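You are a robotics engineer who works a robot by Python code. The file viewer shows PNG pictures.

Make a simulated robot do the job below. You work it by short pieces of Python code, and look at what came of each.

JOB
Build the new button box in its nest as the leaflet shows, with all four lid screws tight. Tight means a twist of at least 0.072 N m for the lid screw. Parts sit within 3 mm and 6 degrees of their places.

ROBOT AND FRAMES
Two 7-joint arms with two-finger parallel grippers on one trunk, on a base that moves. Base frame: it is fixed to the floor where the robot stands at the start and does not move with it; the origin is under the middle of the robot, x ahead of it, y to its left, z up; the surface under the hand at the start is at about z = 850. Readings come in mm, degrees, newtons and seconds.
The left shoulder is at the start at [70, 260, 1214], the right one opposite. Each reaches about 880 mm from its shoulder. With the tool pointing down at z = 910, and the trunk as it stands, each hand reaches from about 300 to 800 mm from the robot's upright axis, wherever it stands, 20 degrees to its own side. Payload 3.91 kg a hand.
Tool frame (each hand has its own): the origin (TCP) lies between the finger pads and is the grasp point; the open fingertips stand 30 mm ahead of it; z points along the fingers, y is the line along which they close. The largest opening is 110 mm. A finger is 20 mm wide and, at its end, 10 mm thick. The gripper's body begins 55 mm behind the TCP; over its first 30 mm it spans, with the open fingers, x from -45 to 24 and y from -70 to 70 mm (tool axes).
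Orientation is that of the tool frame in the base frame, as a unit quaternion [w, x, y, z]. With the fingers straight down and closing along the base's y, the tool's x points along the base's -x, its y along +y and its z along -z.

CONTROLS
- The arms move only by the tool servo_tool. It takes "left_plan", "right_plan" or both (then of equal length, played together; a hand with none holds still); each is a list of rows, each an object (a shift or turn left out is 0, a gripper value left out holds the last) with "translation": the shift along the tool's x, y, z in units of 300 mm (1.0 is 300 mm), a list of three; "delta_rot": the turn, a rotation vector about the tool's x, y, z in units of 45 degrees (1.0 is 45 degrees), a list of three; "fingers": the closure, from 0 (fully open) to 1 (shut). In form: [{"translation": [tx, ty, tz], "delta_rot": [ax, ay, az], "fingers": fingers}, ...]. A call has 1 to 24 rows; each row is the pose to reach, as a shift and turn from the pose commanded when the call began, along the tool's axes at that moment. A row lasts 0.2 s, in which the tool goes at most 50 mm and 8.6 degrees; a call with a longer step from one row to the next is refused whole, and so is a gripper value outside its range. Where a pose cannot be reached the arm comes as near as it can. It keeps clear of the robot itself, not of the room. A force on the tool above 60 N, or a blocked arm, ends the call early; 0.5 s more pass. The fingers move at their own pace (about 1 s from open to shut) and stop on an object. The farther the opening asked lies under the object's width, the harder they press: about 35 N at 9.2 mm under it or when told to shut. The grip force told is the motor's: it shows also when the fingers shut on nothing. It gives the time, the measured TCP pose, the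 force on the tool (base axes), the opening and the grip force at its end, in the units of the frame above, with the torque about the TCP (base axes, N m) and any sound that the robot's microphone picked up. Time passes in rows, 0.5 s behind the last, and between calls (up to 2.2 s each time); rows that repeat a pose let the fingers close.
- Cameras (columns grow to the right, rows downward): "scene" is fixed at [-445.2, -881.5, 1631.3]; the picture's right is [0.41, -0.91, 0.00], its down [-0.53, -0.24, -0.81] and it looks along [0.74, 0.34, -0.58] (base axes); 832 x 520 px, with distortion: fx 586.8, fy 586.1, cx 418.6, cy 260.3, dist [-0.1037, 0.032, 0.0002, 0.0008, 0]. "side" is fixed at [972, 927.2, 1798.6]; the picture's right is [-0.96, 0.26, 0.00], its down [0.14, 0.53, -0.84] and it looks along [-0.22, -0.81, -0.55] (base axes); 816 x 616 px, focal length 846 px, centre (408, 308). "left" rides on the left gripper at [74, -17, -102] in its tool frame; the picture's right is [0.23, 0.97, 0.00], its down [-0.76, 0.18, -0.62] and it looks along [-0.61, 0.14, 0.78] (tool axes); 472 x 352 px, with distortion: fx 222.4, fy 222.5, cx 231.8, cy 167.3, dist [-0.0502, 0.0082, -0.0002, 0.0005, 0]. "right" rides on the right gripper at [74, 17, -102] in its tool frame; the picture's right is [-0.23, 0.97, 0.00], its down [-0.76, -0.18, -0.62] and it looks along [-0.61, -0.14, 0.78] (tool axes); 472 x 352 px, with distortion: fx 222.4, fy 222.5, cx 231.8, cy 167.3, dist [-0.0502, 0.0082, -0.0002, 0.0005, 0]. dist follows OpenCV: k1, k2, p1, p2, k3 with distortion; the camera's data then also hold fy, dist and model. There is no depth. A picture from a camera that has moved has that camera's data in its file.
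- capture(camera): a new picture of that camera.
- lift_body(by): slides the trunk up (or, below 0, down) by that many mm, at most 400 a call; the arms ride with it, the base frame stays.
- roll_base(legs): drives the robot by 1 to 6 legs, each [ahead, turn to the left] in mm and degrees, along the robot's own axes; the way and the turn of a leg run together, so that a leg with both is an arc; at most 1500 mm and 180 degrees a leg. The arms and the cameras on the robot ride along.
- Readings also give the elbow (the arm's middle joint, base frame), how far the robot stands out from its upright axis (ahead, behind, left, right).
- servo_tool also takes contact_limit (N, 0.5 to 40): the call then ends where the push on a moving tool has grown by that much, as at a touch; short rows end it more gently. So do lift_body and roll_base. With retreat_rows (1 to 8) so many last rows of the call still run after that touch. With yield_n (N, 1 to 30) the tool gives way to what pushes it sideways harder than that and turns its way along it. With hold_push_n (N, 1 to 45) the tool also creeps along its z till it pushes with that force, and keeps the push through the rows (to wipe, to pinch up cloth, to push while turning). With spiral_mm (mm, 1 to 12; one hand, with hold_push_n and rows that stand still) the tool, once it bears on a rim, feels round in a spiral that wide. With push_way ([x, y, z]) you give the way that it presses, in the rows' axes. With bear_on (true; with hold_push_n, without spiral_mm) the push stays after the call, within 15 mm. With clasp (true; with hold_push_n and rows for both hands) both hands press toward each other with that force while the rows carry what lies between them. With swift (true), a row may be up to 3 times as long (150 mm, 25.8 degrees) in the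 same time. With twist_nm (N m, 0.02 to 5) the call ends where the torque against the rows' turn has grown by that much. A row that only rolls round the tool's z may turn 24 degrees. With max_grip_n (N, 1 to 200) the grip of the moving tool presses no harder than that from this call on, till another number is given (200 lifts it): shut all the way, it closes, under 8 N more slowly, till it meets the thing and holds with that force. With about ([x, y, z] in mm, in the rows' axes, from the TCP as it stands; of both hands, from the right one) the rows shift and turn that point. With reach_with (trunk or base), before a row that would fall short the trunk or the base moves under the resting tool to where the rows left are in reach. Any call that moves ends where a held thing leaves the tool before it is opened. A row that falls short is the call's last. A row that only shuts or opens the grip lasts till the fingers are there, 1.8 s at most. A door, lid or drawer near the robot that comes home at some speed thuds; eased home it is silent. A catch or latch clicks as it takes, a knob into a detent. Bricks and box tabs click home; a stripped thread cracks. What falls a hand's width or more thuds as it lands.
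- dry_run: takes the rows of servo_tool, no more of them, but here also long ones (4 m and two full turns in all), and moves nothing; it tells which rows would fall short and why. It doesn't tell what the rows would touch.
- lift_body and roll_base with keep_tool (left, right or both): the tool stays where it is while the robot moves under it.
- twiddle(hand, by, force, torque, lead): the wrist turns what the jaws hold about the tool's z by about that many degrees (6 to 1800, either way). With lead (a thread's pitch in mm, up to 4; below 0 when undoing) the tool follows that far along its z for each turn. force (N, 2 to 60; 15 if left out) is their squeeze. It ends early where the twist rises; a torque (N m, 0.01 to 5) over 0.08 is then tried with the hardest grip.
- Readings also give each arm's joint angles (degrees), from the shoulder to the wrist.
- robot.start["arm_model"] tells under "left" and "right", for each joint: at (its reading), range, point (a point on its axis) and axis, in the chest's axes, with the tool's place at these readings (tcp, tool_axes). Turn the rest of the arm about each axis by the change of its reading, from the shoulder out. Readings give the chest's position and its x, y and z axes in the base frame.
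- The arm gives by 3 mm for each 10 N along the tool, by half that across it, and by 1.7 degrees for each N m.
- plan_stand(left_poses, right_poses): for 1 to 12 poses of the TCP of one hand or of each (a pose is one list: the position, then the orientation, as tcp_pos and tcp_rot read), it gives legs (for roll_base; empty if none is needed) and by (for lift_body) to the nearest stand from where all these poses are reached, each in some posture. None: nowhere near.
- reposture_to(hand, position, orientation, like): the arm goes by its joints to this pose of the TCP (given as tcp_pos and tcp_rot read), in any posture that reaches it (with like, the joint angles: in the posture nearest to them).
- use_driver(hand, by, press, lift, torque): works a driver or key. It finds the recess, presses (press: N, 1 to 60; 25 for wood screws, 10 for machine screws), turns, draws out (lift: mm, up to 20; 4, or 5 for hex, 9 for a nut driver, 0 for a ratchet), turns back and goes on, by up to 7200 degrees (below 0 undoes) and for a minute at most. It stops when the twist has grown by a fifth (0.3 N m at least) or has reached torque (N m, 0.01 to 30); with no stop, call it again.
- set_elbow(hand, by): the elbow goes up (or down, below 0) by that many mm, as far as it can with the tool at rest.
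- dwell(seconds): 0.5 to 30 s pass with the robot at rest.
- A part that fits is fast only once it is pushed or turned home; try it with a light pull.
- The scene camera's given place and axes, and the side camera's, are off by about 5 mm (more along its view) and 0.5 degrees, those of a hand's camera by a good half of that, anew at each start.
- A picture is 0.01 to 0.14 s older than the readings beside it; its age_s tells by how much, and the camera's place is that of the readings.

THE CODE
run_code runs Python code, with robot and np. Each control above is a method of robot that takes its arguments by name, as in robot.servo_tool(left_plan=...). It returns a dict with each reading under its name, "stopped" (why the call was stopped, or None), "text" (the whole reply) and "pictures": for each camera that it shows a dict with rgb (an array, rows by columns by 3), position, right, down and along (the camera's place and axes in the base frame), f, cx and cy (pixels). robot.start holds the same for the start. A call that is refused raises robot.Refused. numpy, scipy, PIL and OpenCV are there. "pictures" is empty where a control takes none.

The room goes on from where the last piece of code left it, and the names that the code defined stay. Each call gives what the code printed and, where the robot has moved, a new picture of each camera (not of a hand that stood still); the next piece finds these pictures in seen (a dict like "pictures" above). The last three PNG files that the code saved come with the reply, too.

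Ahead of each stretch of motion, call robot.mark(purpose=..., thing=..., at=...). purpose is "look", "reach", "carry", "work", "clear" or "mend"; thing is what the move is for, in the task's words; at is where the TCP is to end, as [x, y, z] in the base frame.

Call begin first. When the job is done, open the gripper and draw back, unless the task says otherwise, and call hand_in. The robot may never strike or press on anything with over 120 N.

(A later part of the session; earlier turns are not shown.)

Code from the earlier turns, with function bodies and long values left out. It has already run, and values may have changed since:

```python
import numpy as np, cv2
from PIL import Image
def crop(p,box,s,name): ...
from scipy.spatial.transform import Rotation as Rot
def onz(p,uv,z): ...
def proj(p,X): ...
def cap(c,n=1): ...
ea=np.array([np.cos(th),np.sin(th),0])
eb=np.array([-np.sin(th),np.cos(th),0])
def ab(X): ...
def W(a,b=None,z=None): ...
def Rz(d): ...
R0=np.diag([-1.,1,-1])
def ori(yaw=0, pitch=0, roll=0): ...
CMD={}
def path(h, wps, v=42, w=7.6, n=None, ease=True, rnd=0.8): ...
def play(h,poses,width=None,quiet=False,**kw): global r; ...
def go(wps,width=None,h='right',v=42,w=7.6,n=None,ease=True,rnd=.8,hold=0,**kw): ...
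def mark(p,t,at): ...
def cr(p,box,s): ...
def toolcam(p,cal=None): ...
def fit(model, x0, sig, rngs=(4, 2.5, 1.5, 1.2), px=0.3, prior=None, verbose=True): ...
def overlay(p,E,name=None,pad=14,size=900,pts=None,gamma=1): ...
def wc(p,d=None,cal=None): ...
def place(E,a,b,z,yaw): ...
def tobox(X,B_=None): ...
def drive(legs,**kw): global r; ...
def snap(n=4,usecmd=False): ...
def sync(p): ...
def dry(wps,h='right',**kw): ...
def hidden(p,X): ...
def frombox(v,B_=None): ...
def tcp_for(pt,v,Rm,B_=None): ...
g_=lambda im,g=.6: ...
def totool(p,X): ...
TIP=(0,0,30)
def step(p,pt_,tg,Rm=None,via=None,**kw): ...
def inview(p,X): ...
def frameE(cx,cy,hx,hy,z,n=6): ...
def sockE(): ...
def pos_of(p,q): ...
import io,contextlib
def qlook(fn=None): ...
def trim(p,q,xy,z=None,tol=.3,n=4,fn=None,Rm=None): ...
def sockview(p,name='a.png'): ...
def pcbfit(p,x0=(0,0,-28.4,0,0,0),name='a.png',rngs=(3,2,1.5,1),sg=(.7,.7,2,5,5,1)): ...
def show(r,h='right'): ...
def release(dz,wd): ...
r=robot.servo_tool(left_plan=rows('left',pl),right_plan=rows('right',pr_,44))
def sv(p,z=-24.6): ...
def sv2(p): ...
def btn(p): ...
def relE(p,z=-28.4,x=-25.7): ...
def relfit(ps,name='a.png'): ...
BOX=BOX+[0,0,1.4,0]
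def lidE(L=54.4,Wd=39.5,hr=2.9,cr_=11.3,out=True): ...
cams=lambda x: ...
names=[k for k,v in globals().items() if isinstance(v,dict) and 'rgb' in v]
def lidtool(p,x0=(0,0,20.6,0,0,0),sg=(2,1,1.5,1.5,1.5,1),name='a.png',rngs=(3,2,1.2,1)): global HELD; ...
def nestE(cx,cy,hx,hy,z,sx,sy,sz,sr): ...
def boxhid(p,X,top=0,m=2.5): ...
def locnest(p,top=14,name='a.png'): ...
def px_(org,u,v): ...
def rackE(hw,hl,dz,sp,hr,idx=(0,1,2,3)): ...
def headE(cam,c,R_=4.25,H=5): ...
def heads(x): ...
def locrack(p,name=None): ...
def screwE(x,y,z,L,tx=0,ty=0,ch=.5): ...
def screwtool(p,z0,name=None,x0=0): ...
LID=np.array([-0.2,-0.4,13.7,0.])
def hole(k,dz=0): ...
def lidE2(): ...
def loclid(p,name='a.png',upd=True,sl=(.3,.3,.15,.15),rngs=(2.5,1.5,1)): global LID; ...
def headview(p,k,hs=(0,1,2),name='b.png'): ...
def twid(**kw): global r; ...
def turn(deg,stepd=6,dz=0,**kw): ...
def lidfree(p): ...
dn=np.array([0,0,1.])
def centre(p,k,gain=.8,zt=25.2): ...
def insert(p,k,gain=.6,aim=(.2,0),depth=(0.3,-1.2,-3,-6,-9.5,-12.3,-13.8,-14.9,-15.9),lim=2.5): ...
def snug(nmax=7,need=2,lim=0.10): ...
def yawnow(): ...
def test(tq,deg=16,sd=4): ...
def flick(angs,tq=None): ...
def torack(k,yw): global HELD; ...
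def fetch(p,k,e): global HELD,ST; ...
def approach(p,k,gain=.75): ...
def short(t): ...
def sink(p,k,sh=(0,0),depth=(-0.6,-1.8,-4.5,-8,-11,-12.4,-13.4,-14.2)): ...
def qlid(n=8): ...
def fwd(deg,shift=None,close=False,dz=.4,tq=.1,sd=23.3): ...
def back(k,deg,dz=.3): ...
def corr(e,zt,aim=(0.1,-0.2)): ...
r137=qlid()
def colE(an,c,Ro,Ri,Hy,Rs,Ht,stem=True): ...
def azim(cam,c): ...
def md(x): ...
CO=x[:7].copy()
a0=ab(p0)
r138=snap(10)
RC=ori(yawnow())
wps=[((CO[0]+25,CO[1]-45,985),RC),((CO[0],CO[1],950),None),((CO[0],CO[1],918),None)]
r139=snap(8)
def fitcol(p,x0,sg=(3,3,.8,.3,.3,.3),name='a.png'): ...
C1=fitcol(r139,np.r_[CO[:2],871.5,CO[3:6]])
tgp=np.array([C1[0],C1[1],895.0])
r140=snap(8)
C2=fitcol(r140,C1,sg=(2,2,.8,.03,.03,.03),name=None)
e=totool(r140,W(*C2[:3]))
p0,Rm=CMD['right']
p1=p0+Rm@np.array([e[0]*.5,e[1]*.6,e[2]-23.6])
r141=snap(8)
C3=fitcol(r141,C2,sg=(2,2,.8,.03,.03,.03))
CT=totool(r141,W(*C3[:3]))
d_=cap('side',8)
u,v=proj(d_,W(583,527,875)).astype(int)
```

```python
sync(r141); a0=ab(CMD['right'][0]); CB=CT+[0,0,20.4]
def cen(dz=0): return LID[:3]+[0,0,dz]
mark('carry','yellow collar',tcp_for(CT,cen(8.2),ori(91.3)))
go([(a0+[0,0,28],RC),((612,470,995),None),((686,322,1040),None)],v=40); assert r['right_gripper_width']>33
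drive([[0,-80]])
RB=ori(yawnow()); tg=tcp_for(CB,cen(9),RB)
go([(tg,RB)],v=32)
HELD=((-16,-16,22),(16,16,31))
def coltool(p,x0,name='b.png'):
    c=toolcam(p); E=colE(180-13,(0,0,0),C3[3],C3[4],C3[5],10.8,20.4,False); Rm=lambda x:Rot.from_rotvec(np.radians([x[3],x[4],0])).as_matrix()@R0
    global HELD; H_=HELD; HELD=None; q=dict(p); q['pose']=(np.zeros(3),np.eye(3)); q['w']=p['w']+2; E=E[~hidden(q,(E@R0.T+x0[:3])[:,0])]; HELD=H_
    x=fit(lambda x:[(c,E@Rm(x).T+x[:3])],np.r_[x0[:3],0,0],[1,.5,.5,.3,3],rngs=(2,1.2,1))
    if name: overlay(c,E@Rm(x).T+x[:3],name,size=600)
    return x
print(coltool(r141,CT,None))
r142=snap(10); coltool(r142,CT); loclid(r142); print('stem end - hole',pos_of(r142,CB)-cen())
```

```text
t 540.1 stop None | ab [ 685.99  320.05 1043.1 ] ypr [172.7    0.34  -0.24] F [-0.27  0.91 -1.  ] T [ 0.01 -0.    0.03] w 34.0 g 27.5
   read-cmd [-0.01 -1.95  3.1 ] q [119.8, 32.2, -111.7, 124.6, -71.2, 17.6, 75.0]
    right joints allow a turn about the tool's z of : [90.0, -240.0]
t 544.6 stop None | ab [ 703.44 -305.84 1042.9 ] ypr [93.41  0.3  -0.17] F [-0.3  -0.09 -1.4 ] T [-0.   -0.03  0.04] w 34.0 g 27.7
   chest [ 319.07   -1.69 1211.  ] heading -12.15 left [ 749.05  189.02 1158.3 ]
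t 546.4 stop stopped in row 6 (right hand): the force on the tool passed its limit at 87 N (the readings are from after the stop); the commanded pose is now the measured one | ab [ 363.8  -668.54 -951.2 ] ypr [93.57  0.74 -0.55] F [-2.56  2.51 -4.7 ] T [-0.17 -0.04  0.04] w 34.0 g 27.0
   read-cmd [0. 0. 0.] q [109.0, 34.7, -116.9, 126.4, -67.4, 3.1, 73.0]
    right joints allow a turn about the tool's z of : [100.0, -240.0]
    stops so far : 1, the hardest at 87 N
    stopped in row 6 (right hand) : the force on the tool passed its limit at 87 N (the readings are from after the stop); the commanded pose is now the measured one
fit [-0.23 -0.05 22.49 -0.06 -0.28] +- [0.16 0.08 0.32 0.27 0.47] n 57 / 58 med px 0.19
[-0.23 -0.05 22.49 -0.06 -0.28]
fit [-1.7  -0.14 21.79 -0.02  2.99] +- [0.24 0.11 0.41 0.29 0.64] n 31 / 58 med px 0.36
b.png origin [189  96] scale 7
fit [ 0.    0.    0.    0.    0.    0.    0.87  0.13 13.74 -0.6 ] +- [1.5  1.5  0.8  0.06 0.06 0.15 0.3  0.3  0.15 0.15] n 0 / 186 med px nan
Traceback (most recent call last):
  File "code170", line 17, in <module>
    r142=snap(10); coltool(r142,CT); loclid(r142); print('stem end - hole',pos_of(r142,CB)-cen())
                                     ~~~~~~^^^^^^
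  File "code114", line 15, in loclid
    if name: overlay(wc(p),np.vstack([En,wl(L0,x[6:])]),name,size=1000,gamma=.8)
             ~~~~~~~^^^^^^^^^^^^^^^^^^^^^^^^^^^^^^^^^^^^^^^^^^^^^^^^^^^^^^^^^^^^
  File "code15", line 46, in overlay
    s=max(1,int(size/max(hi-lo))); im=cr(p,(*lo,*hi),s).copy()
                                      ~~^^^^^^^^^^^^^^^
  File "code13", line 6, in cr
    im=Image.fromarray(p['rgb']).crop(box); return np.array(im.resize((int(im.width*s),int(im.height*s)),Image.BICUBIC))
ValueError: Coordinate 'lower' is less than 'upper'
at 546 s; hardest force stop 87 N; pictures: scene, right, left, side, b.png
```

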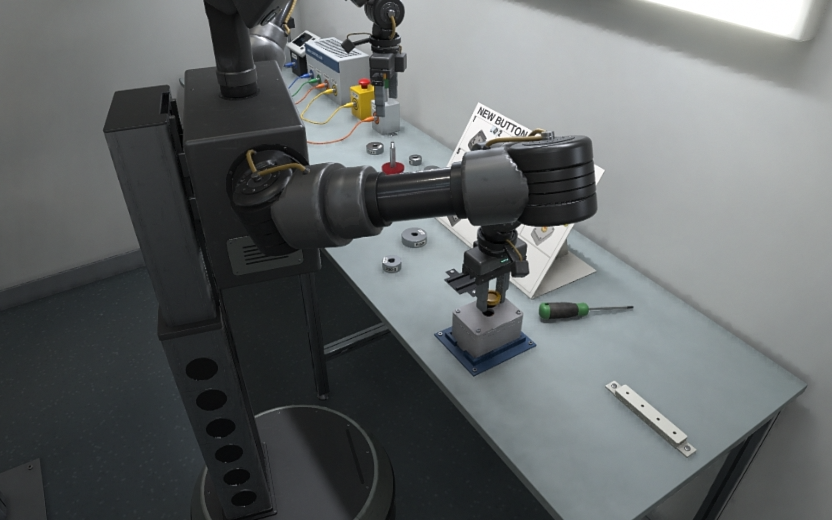

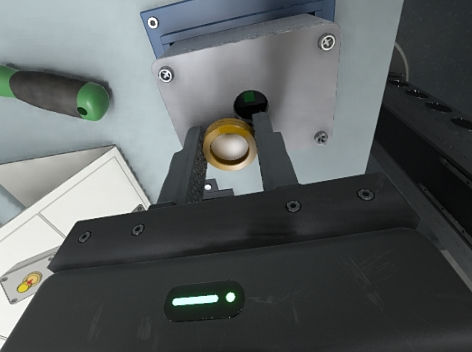

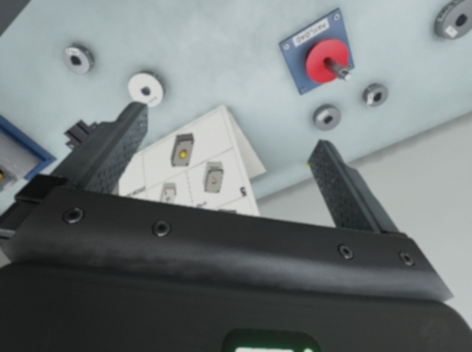

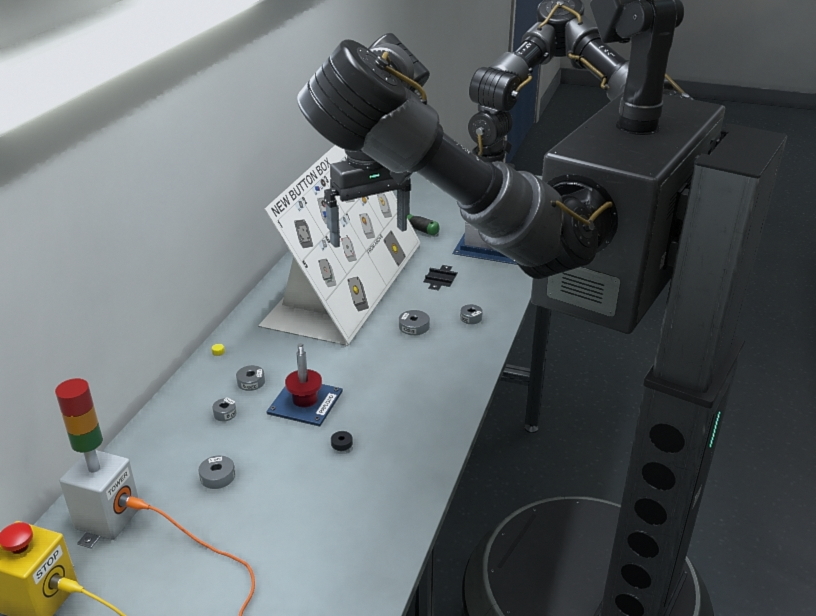

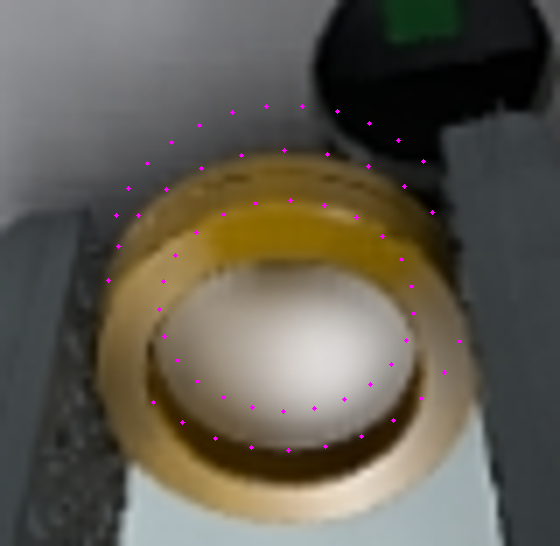

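```python
print(r['text'])
RT_=RB.copy(); RB=Rz(-35); print(W(100,0,0),ea,eb, ab(r['right_tcp_pos']))
import types
used={}
for n,f in list(globals().items()):
    if isinstance(f,types.FunctionType) and f.__code__.co_filename.startswith('code'):
        def names(c):
            s=set(c.co_names)
            for k in c.co_consts:
                if isinstance(k,types.CodeType): s|=names(k)
            return s
        for g in names(f.__code__):
            if g in globals() and not callable(globals()[g]) and not isinstance(globals()[g],types.ModuleType): used.setdefault(g,[]).append(n)
for g,v in sorted(used.items()): print(g,v[:6])
```

```text
t: 546.4
left_tcp_pos: [720.8, -274.1, 1159.5]
left_tcp_rot: [0.003, 0.622, 0.783, 0.002]
left_contact_force: [0.4, 0.2, 0.1]
left_torque: [0.02, 0.02, -0.02]
left_gripper_width: 109.8
left_finger_force: 0.0
left_joint angles: [146.2, 41.3, -118.9, 132.4, -70.9, 37.0, 146.8]
left_elbow: [786.9, -36.0, 1452.8]
right_tcp_pos: [378.9, -660.1, 951.2]
right_tcp_rot: [0.008, -0.489, 0.872, -0.001]
right_contact_force: [-0.8, 3.5, 4.7]
right_torque: [0.12, 0.12, -0.04]
right_gripper_width: 34.0
right_finger_force: 27.0
right_joint angles: [109.0, 34.7, -116.9, 126.4, -67.4, 3.1, 73.0]
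right_elbow: [186.2, -773.3, 1304.6]
right joints allow a turn about the tool's z of: [100.0, -240.0]
trunk travel left (down, up): [-721.0, 219.0]
robot x, y, heading: [262.0, -186.1, -47.2]
stands out: [490.0, 284.0, 568.0, 529.0]
chest position: [258.3, -184.2, 1209.9]
chest axes: [[0.6799, -0.7333, 0.0007], [0.7333, 0.6799, -0.0004], [-0.0001, 0.0008, 1.0]]
stops so far: 1, the hardest at 87 N
stopped in row 6 (right hand): the force on the tool passed its limit at 87 N (the readings are from after the stop); the commanded pose is now the measured one
[81.92 57.36  0.  ] [ 0.82 -0.57  0.  ] [0.57 0.82 0.  ] [ -68.24 -758.05  951.2 ]
AM ['fk', 'ik']
AN ['md']
BD ['locbox', 'lidE', 'boxhid']
BOX ['tobox', 'topbox', 'locbox', 'frombox', 'lean', 'look']
C3 ['coltool']
CAL ['toolcam', 'hidden', 'short']
CMD ['setcmd', 'path', 'rows', 'play', 'snap', 'sync']
CN_R ['toolcam', 'pose_from_cam']
CN_p ['toolcam', 'pose_from_cam', 'hidden', 'short']
FILLED ['lidE2']
HELD ['intool', 'hidden', 'lidtool', 'torack', 'fetch', 'coltool']
HO ['hole', 'lidE2', 'lidfree']
K ['lidfree']
LDD ['lidtool', 'lidE2']
LID ['hole', 'loclid', 'lidfree', 'qlid', 'cen']
LO ['dleaf']
LOG ['play', 'drive', 'twid']
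LU ['dleaf']
LV ['dleaf']
NE ['locnest', 'loclid']
PD ['locpcb', 'pcbtool', 'pcbinbox', 'pcbfit']
PS ['fitblock', 'fitcyl']
R0 ['ori', 'intool', 'look', '_show', 'lidtool', 'locnest']
RB ['ab', 'W']
RK ['locrack', 'torack', 'centre', 'fetch']
RL ['fetch']
Rc ['chk', 'stand']
S ['play', 'twid']
SC ['torack']
ST ['insert', 'fetch', 'approach', 'sink']
TIP ['insert', 'lidfree', 'sink', 'back']
c0 ['chk', 'stand']
dn ['fwd', 'back']
ea ['topb']
eb ['topb']
nrm ['dleaf']
r ['play', 'drive', 'snap', 'stand', 'release', 'twid']
r0 ['stereo']
r41 ['cams']
r62 ['cams']
r63 ['cams']
rg ['ikq']
robot ['cap', 'play', 'dry', 'mark', 'drive', 'twid']
st ['stand']
vs ['md']
x ['ik', 'fit', 'ikq', 'locbox']
at 546 s; pictures: none, as the robot has not moved
```

```python
RB=Rz(35); assert np.allclose(W(1,0,0),ea) and np.allclose(W(0,1,0),eb)
_play=play
def play(h,poses,width=None,quiet=False,**kw):
    assert np.allclose(RB,Rz(35)) and np.allclose(W(1,0,0),ea)
    return _play(h,poses,width,quiet,**kw)
print(ab(r['right_tcp_pos']),ab(r['chest position']),ab(CMD['right'][0]))
r142=snap(14); HELD=((-22,-16,12),(16,16,31))
loclid(r142,name='a.png',sl=(1,1,.3,.5)); print('fingertips - lid centre',pos_of(r142,TIP)-cen())
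Image.fromarray(g_(cr(r142,(185,85,285,190),9),.7)).save('b.png')
s_=cap('scene',12); crop(s_,(430,265,540,380),9,'c.png')
```

```text
[ 688.99 -323.39  951.2 ] [ 317.24   -2.73 1209.9 ] [ 688.99 -323.39  951.2 ]
fit [ 0.92  0.42 -0.62  0.   -0.   -0.05  1.44 -0.67 13.88  0.17] +- [0.26 0.19 0.35 0.06 0.06 0.14 0.24 0.22 0.28 0.21] n 56 / 92 med px 0.23
a.png origin [132   0] scale 4
tool ypr in box [92.15  0.73 -0.54]
fingertips - lid centre [17.33 15.88 -0.62]
at 546 s; pictures: a.png, b.png, c.png
```

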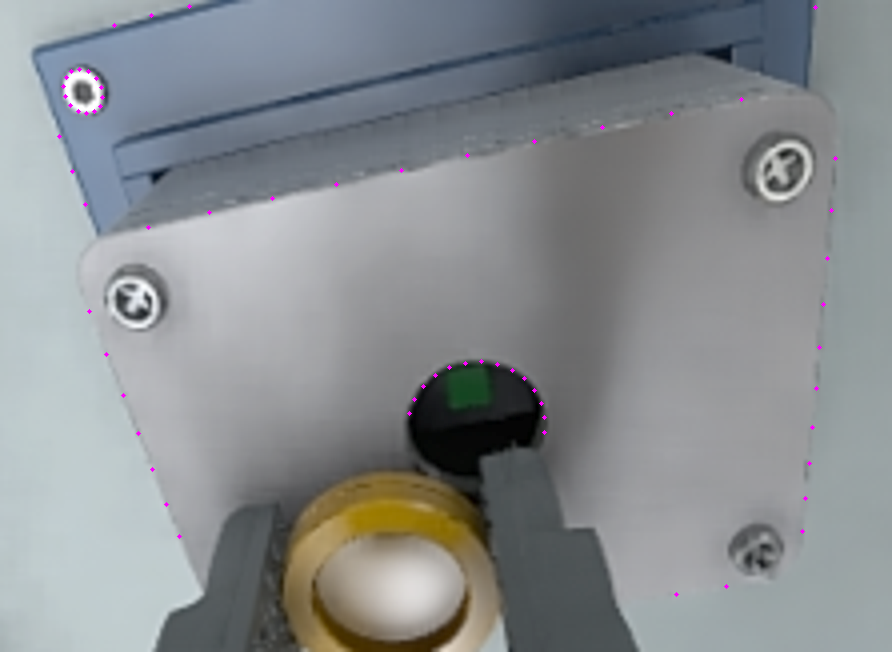

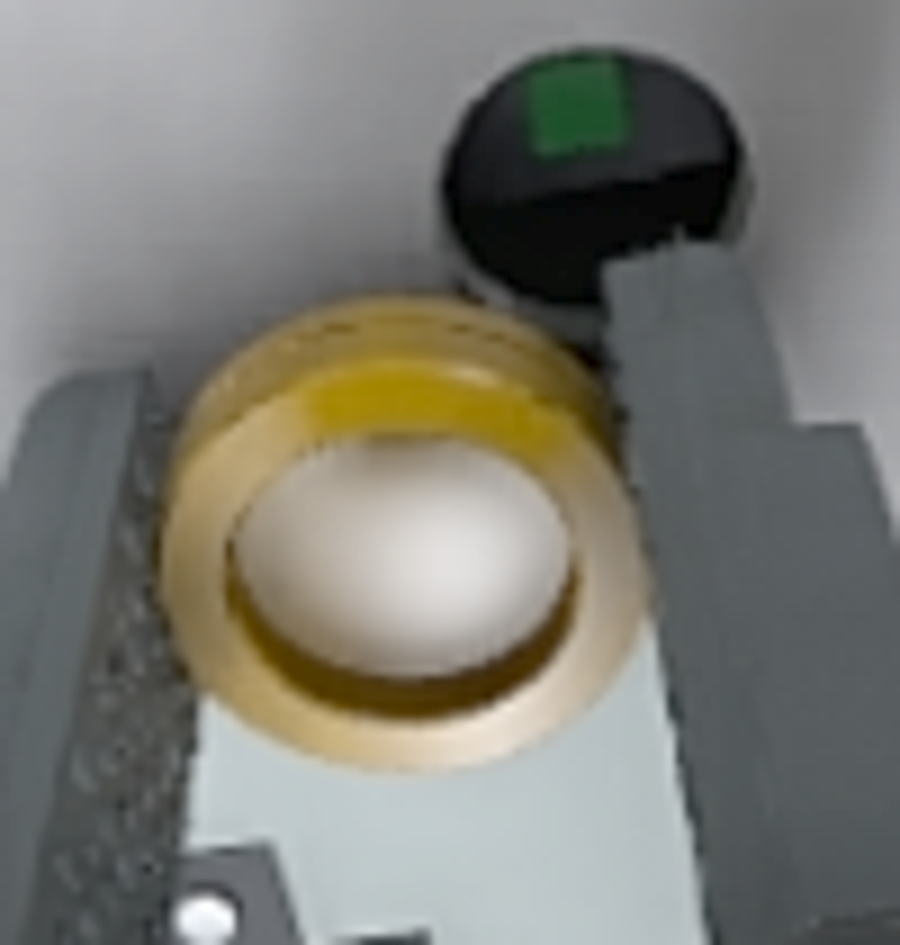

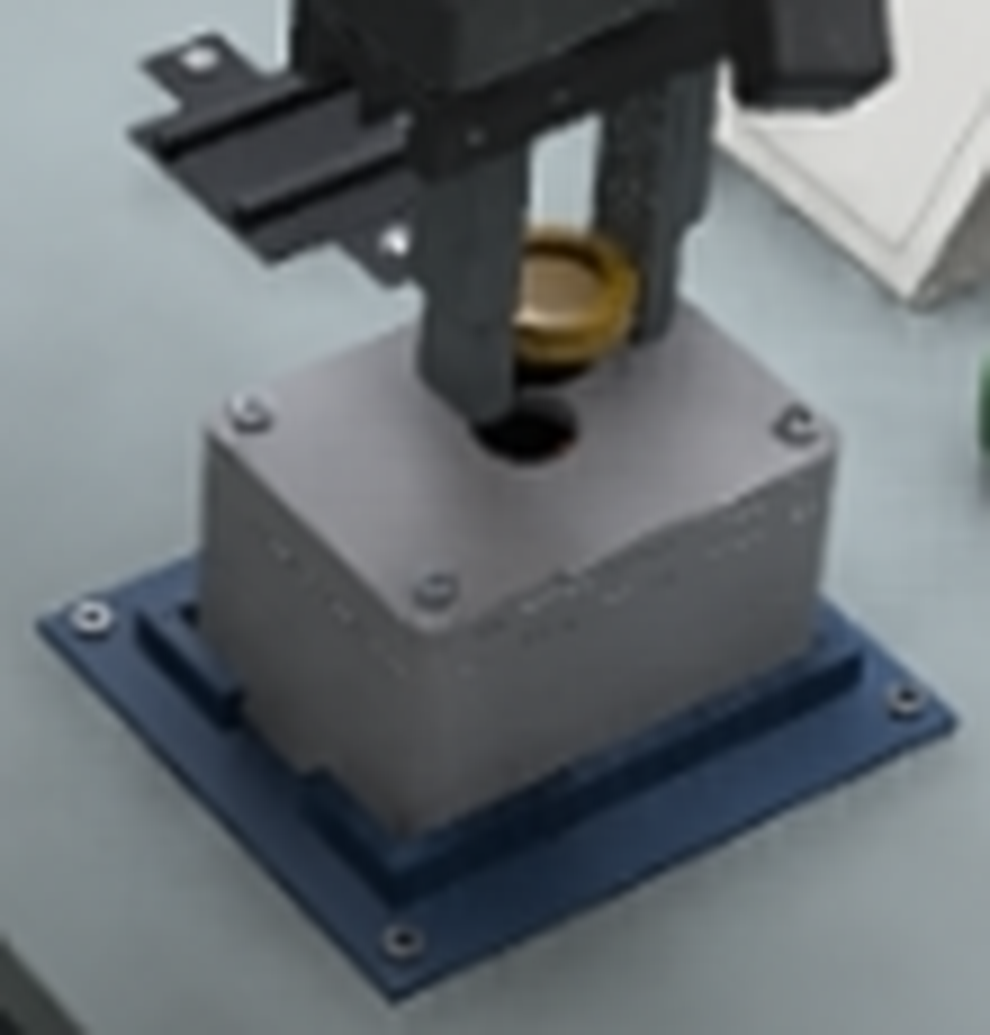

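```python
def coltool(p,x0,name='b.png',sg=(1,.5,.5,.3,3),rngs=(2,1.2,1)):
    c=toolcam(p); E=colE(180-13,(0,0,0),C3[3],C3[4],C3[5],10.8,20.4,False); Rm=lambda x:Rot.from_rotvec(np.radians([x[3],x[4],0])).as_matrix()@R0
    x0=np.r_[x0,0,0][:5]
    global HELD; H_=HELD; HELD=None; q=dict(p); q['pose']=(np.zeros(3),np.eye(3)); q['w']=p['w']+2; E=E[~hidden(q,(E@R0.T+x0[:3])[:,0])]; HELD=H_
    x=fit(lambda x:[(c,E@Rm(x).T+x[:3])],x0,sg,rngs=rngs)
    if name: overlay(c,E@Rm(x).T+x[:3],name,size=600)
    return x
ct=coltool(r142,(0,0,10),sg=(3,.5,3,.3,10),rngs=(4,3,2,1.2,1))
def swpos(p,L):
    c=wc(p); f=lambda x:place(frameE(x[0],x[1],x[2],x[2],-19.7,5)@Rz(L[3]+x[3]).T+L[:3],*BOX)
    g=p['rgb'].astype(float); u=proj(c,frombox(L[:3]+[0,0,0])); yy,xx=np.mgrid[:352,:472]; m=((xx-u[0])**2+(yy-u[1])**2<24**2)&(g[...,1]-g[...,0]>18)&(g[...,1]>40)
    from scipy.ndimage import label; lb,n=label(m); k=np.argmax([ (g[...,1]*(lb==i+1)).sum() for i in range(n)])+1
    s=tobox(onz(c,(xx[lb==k].mean(),yy[lb==k].mean()),BOX[2]+L[2]-19.7))-L[:3]
    return fit(lambda x:[(c,f(x))],[s[0],s[1],4,0],[1,1,.4,3],rngs=(1.5,1),verbose=False)
for nm in ['r85','r107','r128','r136','r138','r142']:
    p=globals()[nm]; HELD=((-22,-16,8),(16,16,31)) if nm=='r142' else None
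    with contextlib.redirect_stdout(io.StringIO()): loclid(p,name=None,sl=(1,1,.15,.5))
    print(nm,'switch button relative to lid (x,y,half,yaw)',swpos(p,LID))
```

```text
fit [-0.63  0.26  8.59 -0.05  1.01] +- [0.21 0.09 0.37 0.27 0.5 ] n 56 / 57 med px 0.26
b.png origin [188 104] scale 7
r85 switch button relative to lid (x,y,half,yaw) [ 0.11 -0.34  3.24 -0.3 ]
r107 switch button relative to lid (x,y,half,yaw) [ 0.09  0.49  3.34 -0.88]
r128 switch button relative to lid (x,y,half,yaw) [ 0.38  0.22  3.3  -0.2 ]
r136 switch button relative to lid (x,y,half,yaw) [ 0.15  0.68  3.37 -0.43]
r138 switch button relative to lid (x,y,half,yaw) [ 0.33  0.79  3.36 -0.2 ]
r142 switch button relative to lid (x,y,half,yaw) [-0.31  0.08  4.08 -2.79]
at 546 s; pictures: b.png
```

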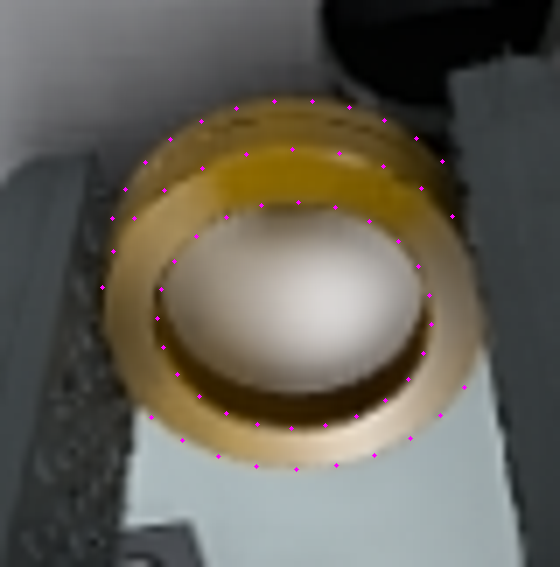

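```python
sync(r142); p0,Rm=CMD['right']; RT=ori(93.5)
mark('mend','yellow collar',ab(p0)+[0,0,15])
ps=[(p0+dn*1.2,Rm)]*2+[(p0+dn*8,RT),(p0+dn*14.5,RT)]
print([ab(p[0]) for p in ps]); play('right',ps,[None,43,43,43])
HELD=((-16,-16,22),(16,16,31))
r143=snap(10); loclid(r143,name=None); print('fingertips - lid centre',pos_of(r143,TIP)-cen())
ct=coltool(r143,(0,0,pos_of(r143,TIP)[2]-LID[2]+9.6),sg=(3,3,2,.3,.5),rngs=(4,3,2,1.2,1))
```

```text
[array([ 690.03, -322.32,  953.  ]), array([ 690.03, -322.32,  953.  ]), array([ 690.03, -322.32,  959.8 ]), array([ 690.03, -322.32,  966.3 ])]
t 548.0 stop None | ab [ 687.68 -320.65  967.3 ] ypr [93.56 -0.15 -0.97] F [ 0.28 -0.05  0.4 ] T [ 0.01 -0.01  0.03] w 43.1 g 0.0
   read-cmd [-2.35  1.67  1.  ] q [110.9, 34.1, -115.9, 127.7, -68.7, 4.4, 75.0]
    right joints allow a turn about the tool's z of : [90.0, -240.0]
    stops so far : 1, the hardest at 87 N
fit [ 0.91  0.38 -1.08  0.01  0.01 -0.08  1.5  -0.59 13.94  0.21] +- [0.22 0.17 0.27 0.06 0.06 0.11 0.19 0.17 0.15 0.13] n 63 / 98 med px 0.19
tool ypr in box [92.15 -0.19 -0.97]
fingertips - lid centre [16.53 17.42 14.06]
fit [ 1.45 -0.23 23.36  0.1  -0.13] +- [0.18 0.07 0.34 0.27 0.37] n 64 / 66 med px 0.31
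b.png origin [188  91] scale 7
at 548 s; pictures: scene, right, side, b.png
```

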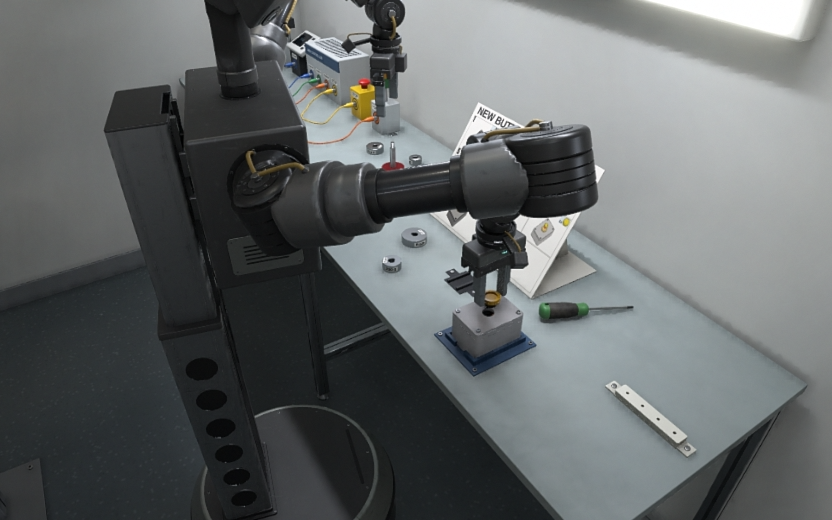

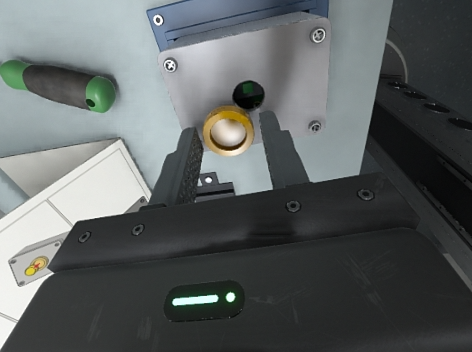

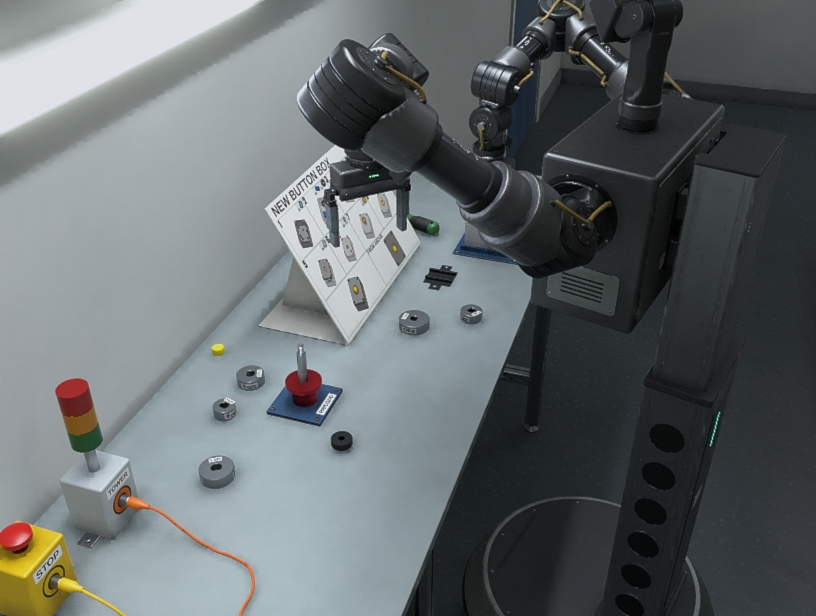

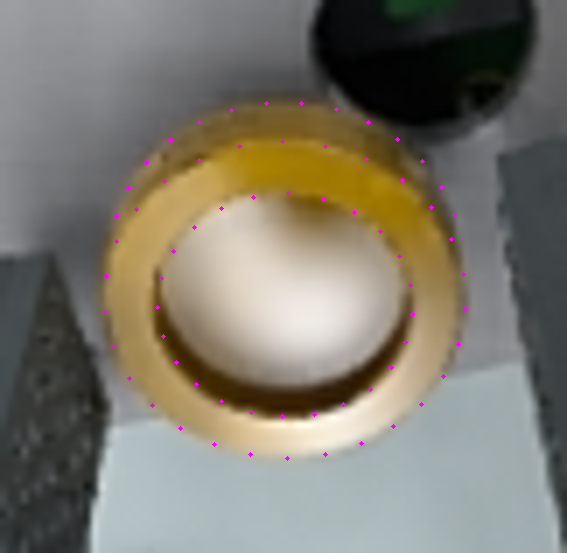

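```python
sync(r143); play('right',[CMD['right']]*2,0,max_grip_n=200,quiet=True); print(r['right_gripper_width'],r['right_finger_force'])
r144=snap(8); loclid(r144,name=None); ct=coltool(r144,ct[:3],None,sg=(1,1,.5,.3,1)); CT=ct[:3].copy(); CB=CT+[0,0,20.5]; e=pos_of(r144,CB)-cen(); print('stem end - hole',e)
tg=tcp_for(CB,cen(3),RT); print(tg); assert np.abs(tg-[673,-337,969]).max()<5
mark('carry','yellow collar',tcp_for(CT,cen(8.2),RT))
step(r144,CB,cen(3),RT,via=[cen(4.5)+np.r_[e[:2]*.9,0]],n=6,contact_limit=5)
r145=snap(10); loclid(r145); ct=coltool(r145,CT); print('stem end - hole',pos_of(r145,CB)-cen())
```

```text
33.7 34.8
fit [ 0.87 -0.23 -0.59  0.01  0.01  0.04  1.35 -0.49 13.95  0.17] +- [0.21 0.17 0.27 0.06 0.06 0.11 0.19 0.17 0.15 0.12] n 65 / 98 med px 0.11
tool ypr in box [92.25 -0.14 -0.58]
fit [ 1.1   0.32 23.09  0.07  0.28] +- [0.17 0.07 0.33 0.27 0.45] n 53 / 58 med px 0.22
stem end - hole [16.77 15.93  0.52]
[ 673.38 -336.95  969.16]
t 550.4 stop None | ab [ 672.6  -339.03  970.2 ] ypr [93.41 -0.2   0.11] F [ 0.94  0.05 -0.2 ] T [0.   0.   0.03] w 33.7 g 35.0
   read-cmd [-0.79 -2.08  1.04] q [111.8, 37.7, -116.3, 129.9, -69.7, 5.2, 73.5]
    right joints allow a turn about the tool's z of : [90.0, -240.0]
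    stops so far : 1, the hardest at 87 N
fit [ 1.89  0.41 -0.36  0.   -0.01  0.01  1.39 -0.48 13.95  0.14] +- [0.16 0.13 0.22 0.06 0.06 0.07 0.14 0.14 0.14 0.12] n 77 / 82 med px 0.10
a.png origin [129   0] scale 5
tool ypr in box [92.14 -0.18  0.07]
fit [ 1.09  0.32 23.09  0.15  0.21] +- [0.16 0.07 0.32 0.27 0.51] n 55 / 57 med px 0.21
b.png origin [189  91] scale 7
stem end - hole [ 0.63 -2.09  3.67]
at 550 s; pictures: scene, right, side, a.png, b.png
```

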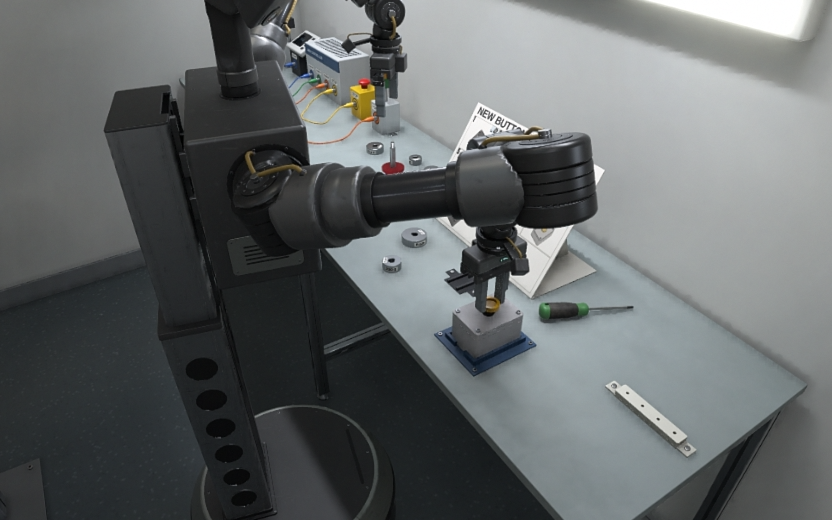

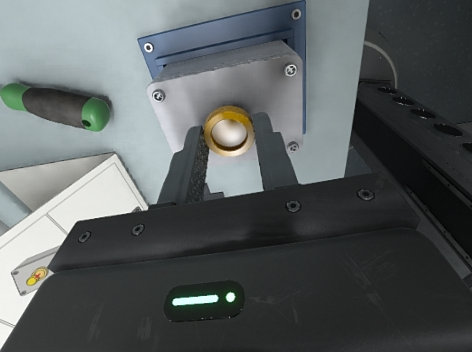

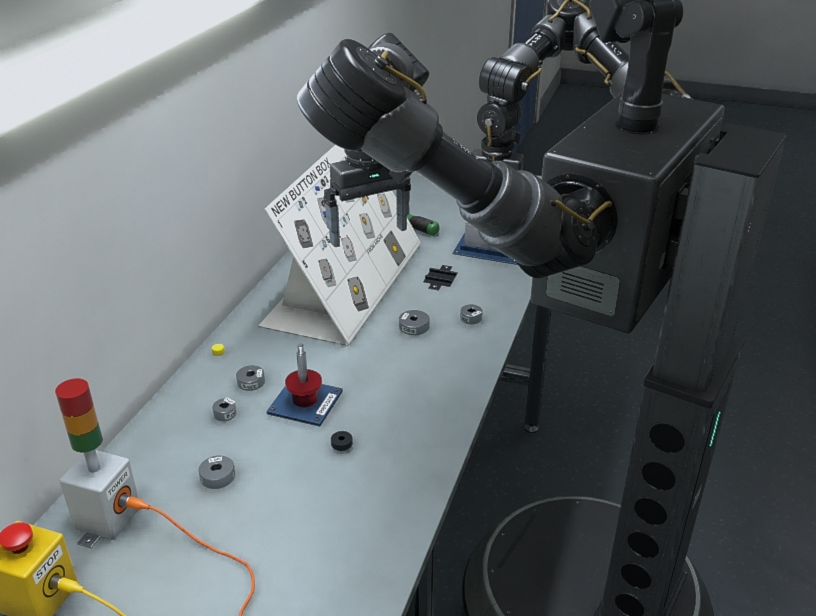

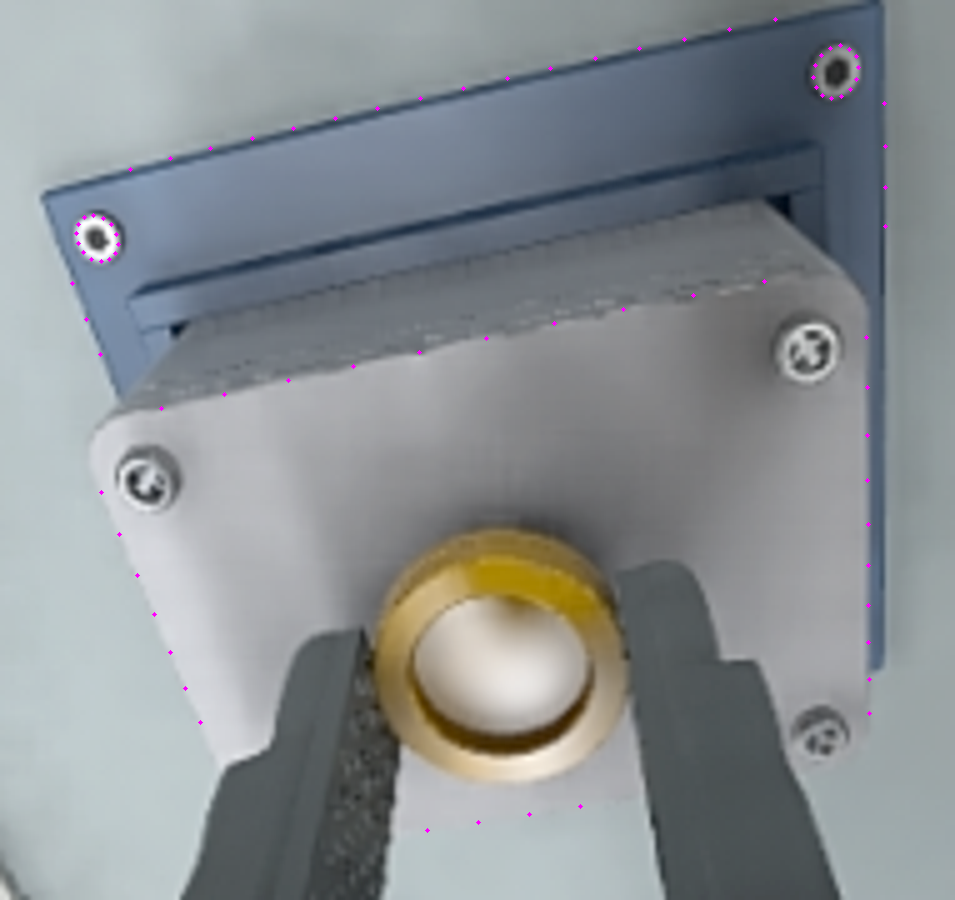

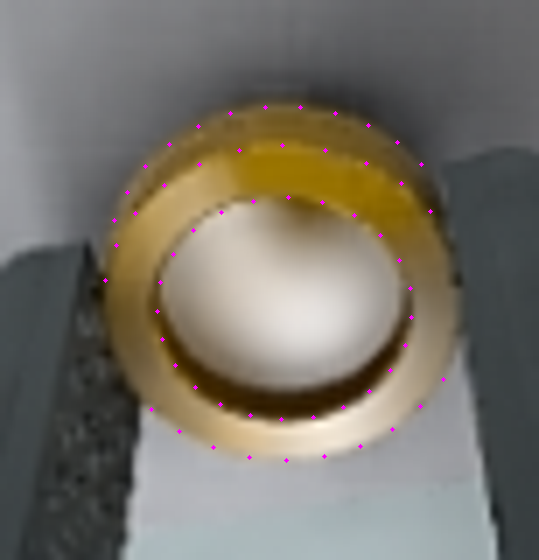

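```python
CT=np.array([0.85,0.25,23.5]); CB=CT+[0,0,20.5]
e=pos_of(r145,CB)-cen()
step(r145,CB,cen(1.2)+np.r_[e[:2]*.35,0],n=3,ease=False,quiet=True,contact_limit=4)
r146=snap(10); loclid(r146,name=None); e=pos_of(r146,CB)-cen(); print(r['stopped'],'stem end - hole',e)
def lower(p,pt_,sh,zs,lim,ref):
    sync(p); Rm=p['pose'][1]; e=pos_of(p,pt_)-ref; o=e[:2]+sh
    play('right',[(W(tcp_for(pt_,ref+np.r_[o,z],Rm)),Rm) for z in zs],contact_limit=lim)
if np.hypot(*e[:2])<1.2:
    lower(r146,CB,-e[:2]*(.5 if np.hypot(*e[:2])>.4 else 0),(e[2]*.6,-.3,-1.5,-3,-5,-7,-9),4,cen())
    r147=snap(10); loclid(r147,name=None); coltool(r147,CT); print('stem end - hole',pos_of(r147,CB)-cen())
```

```text
fit [ 1.06  0.32 -0.12  0.01 -0.    0.01  1.32 -0.38 13.94  0.07] +- [0.16 0.13 0.21 0.06 0.06 0.07 0.14 0.14 0.14 0.13] n 79 / 82 med px 0.10
tool ypr in box [92.18 -0.2   0.08]
None stem end - hole [ 0.04 -1.06  0.82]
t 553.1 stop None | ab [ 672.29 -337.9   958.5 ] ypr [93.41 -0.2   0.11] F [-1.14  0.06  1.4 ] T [-0.    0.04 -0.02] w 33.7 g 34.8
   read-cmd [-1.08 -0.42  0.94] q [110.1, 37.2, -116.6, 129.6, -69.3, 3.5, 73.6]
    right joints allow a turn about the tool's z of : [100.0, -240.0]
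    stops so far : 1, the hardest at 87 N
fit [ 1.16  0.42 -0.59  0.    0.   -0.    1.22 -0.46 13.97  0.01] +- [0.15 0.12 0.2  0.06 0.06 0.07 0.14 0.13 0.14 0.12] n 78 / 82 med px 0.10
tool ypr in box [92.2  -0.22  0.06]
fit [ 0.82  0.2  23.66  0.16 -0.24] +- [0.17 0.07 0.33 0.28 0.52] n 54 / 57 med px 0.23
b.png origin [189  91] scale 7
stem end - hole [ 0.59  0.47 -8.28]
at 553 s; pictures: scene, right, side, b.png
```

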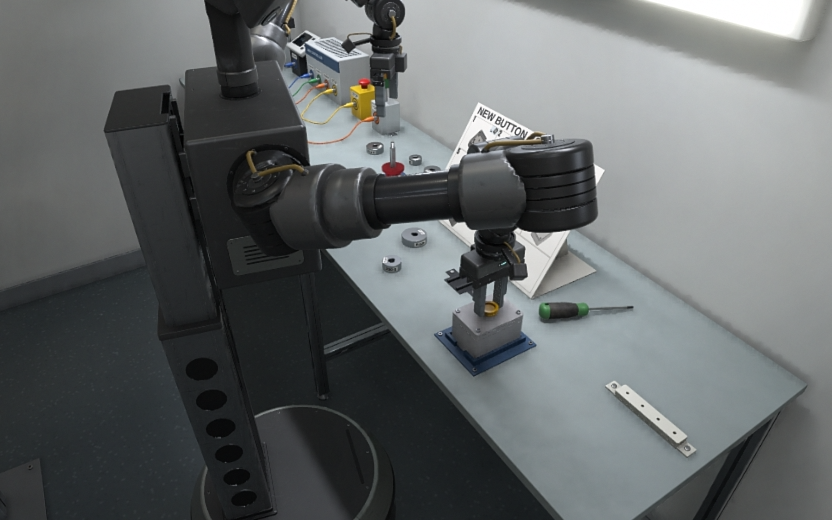

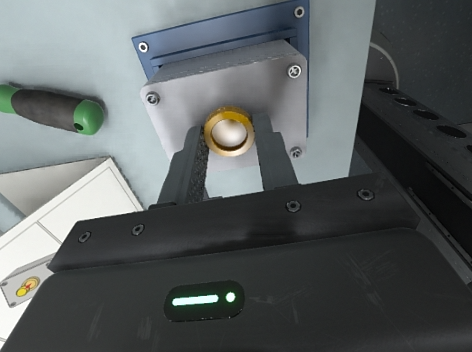

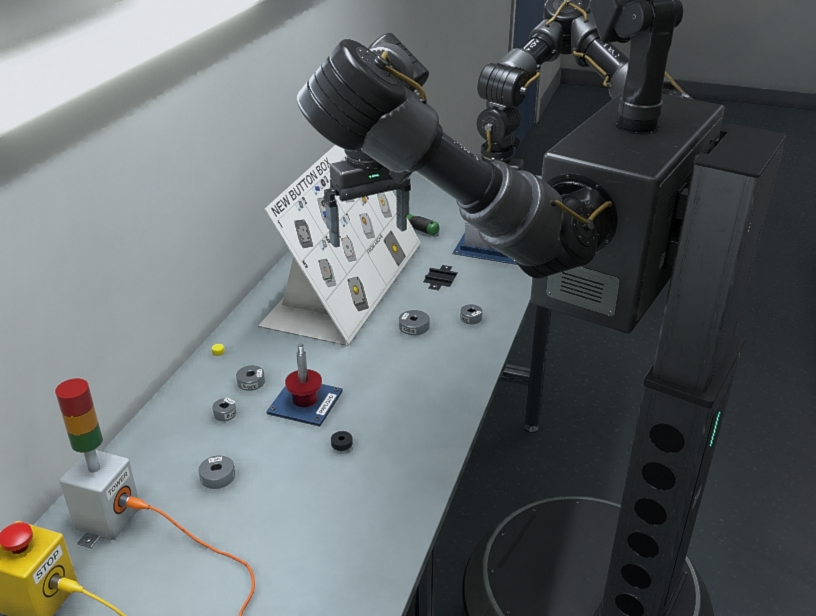

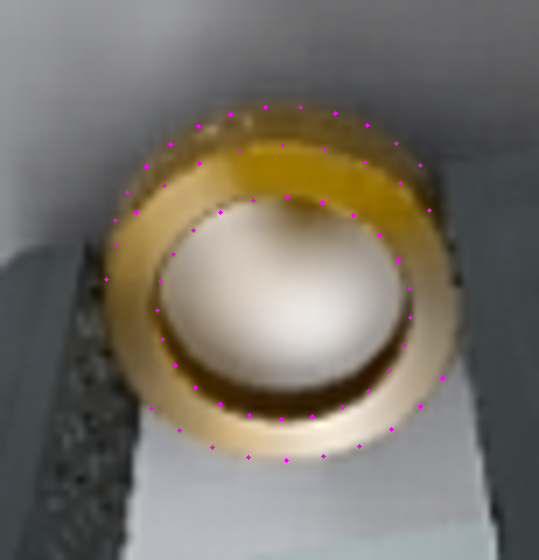

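```python
mark('work','yellow collar',tcp_for(CT,cen(8.2),RT))
lower(r147,CB,np.array([-.3,-.15]),np.arange(-9.5,-19.6,-1.25),18,cen())
r148=snap(10); loclid(r148,name=None); ct=coltool(r148,CT,sg=(1,.5,1.5,.3,2)); print('collar top - lid',pos_of(r148,ct[:3])-cen(),'fingertips',pos_of(r148,TIP)-cen())
```

```text
t 555.6 stop stopped in row 9 (right hand): the force on the tool changed by as much as was asked; the commanded pose now lies on the row's line, as far along as the tool got | ab [ 672.18 -336.51  952.4 ] ypr [93.41 -0.22 -0.4 ] F [-1.34  0.16  1.1 ] T [ 0.04 -0.04 -0.02] w 33.7 g 34.9
   >> heard snap
   read-cmd [0. 0. 0.] q [109.3, 37.4, -116.6, 129.7, -69.3, 2.2, 73.6]
    right joints allow a turn about the tool's z of : [100.0, -240.0]
    heard : snap
    stops so far : 1, the hardest at 87 N
    stopped in row 9 (right hand) : the force on the tool changed by as much as was asked; the commanded pose now lies on the row's line, as far along as the tool got
fit [ 0.38 -0.32 -0.22 -0.01 -0.01  0.01  1.44 -0.58 13.99  0.08] +- [0.15 0.12 0.2  0.06 0.06 0.07 0.14 0.13 0.14 0.12] n 77 / 82 med px 0.11
tool ypr in box [92.18 -0.2  -0.46]
fit [ 1.22  0.2  23.05  0.12  0.15] +- [0.22 0.09 0.43 0.28 0.56] n 54 / 57 med px 0.25
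b.png origin [189  91] scale 7
collar top - lid [0.19 0.48 8.15] fingertips [0.4  1.68 1.2 ]
at 556 s; pictures: scene, right, side, b.png
```

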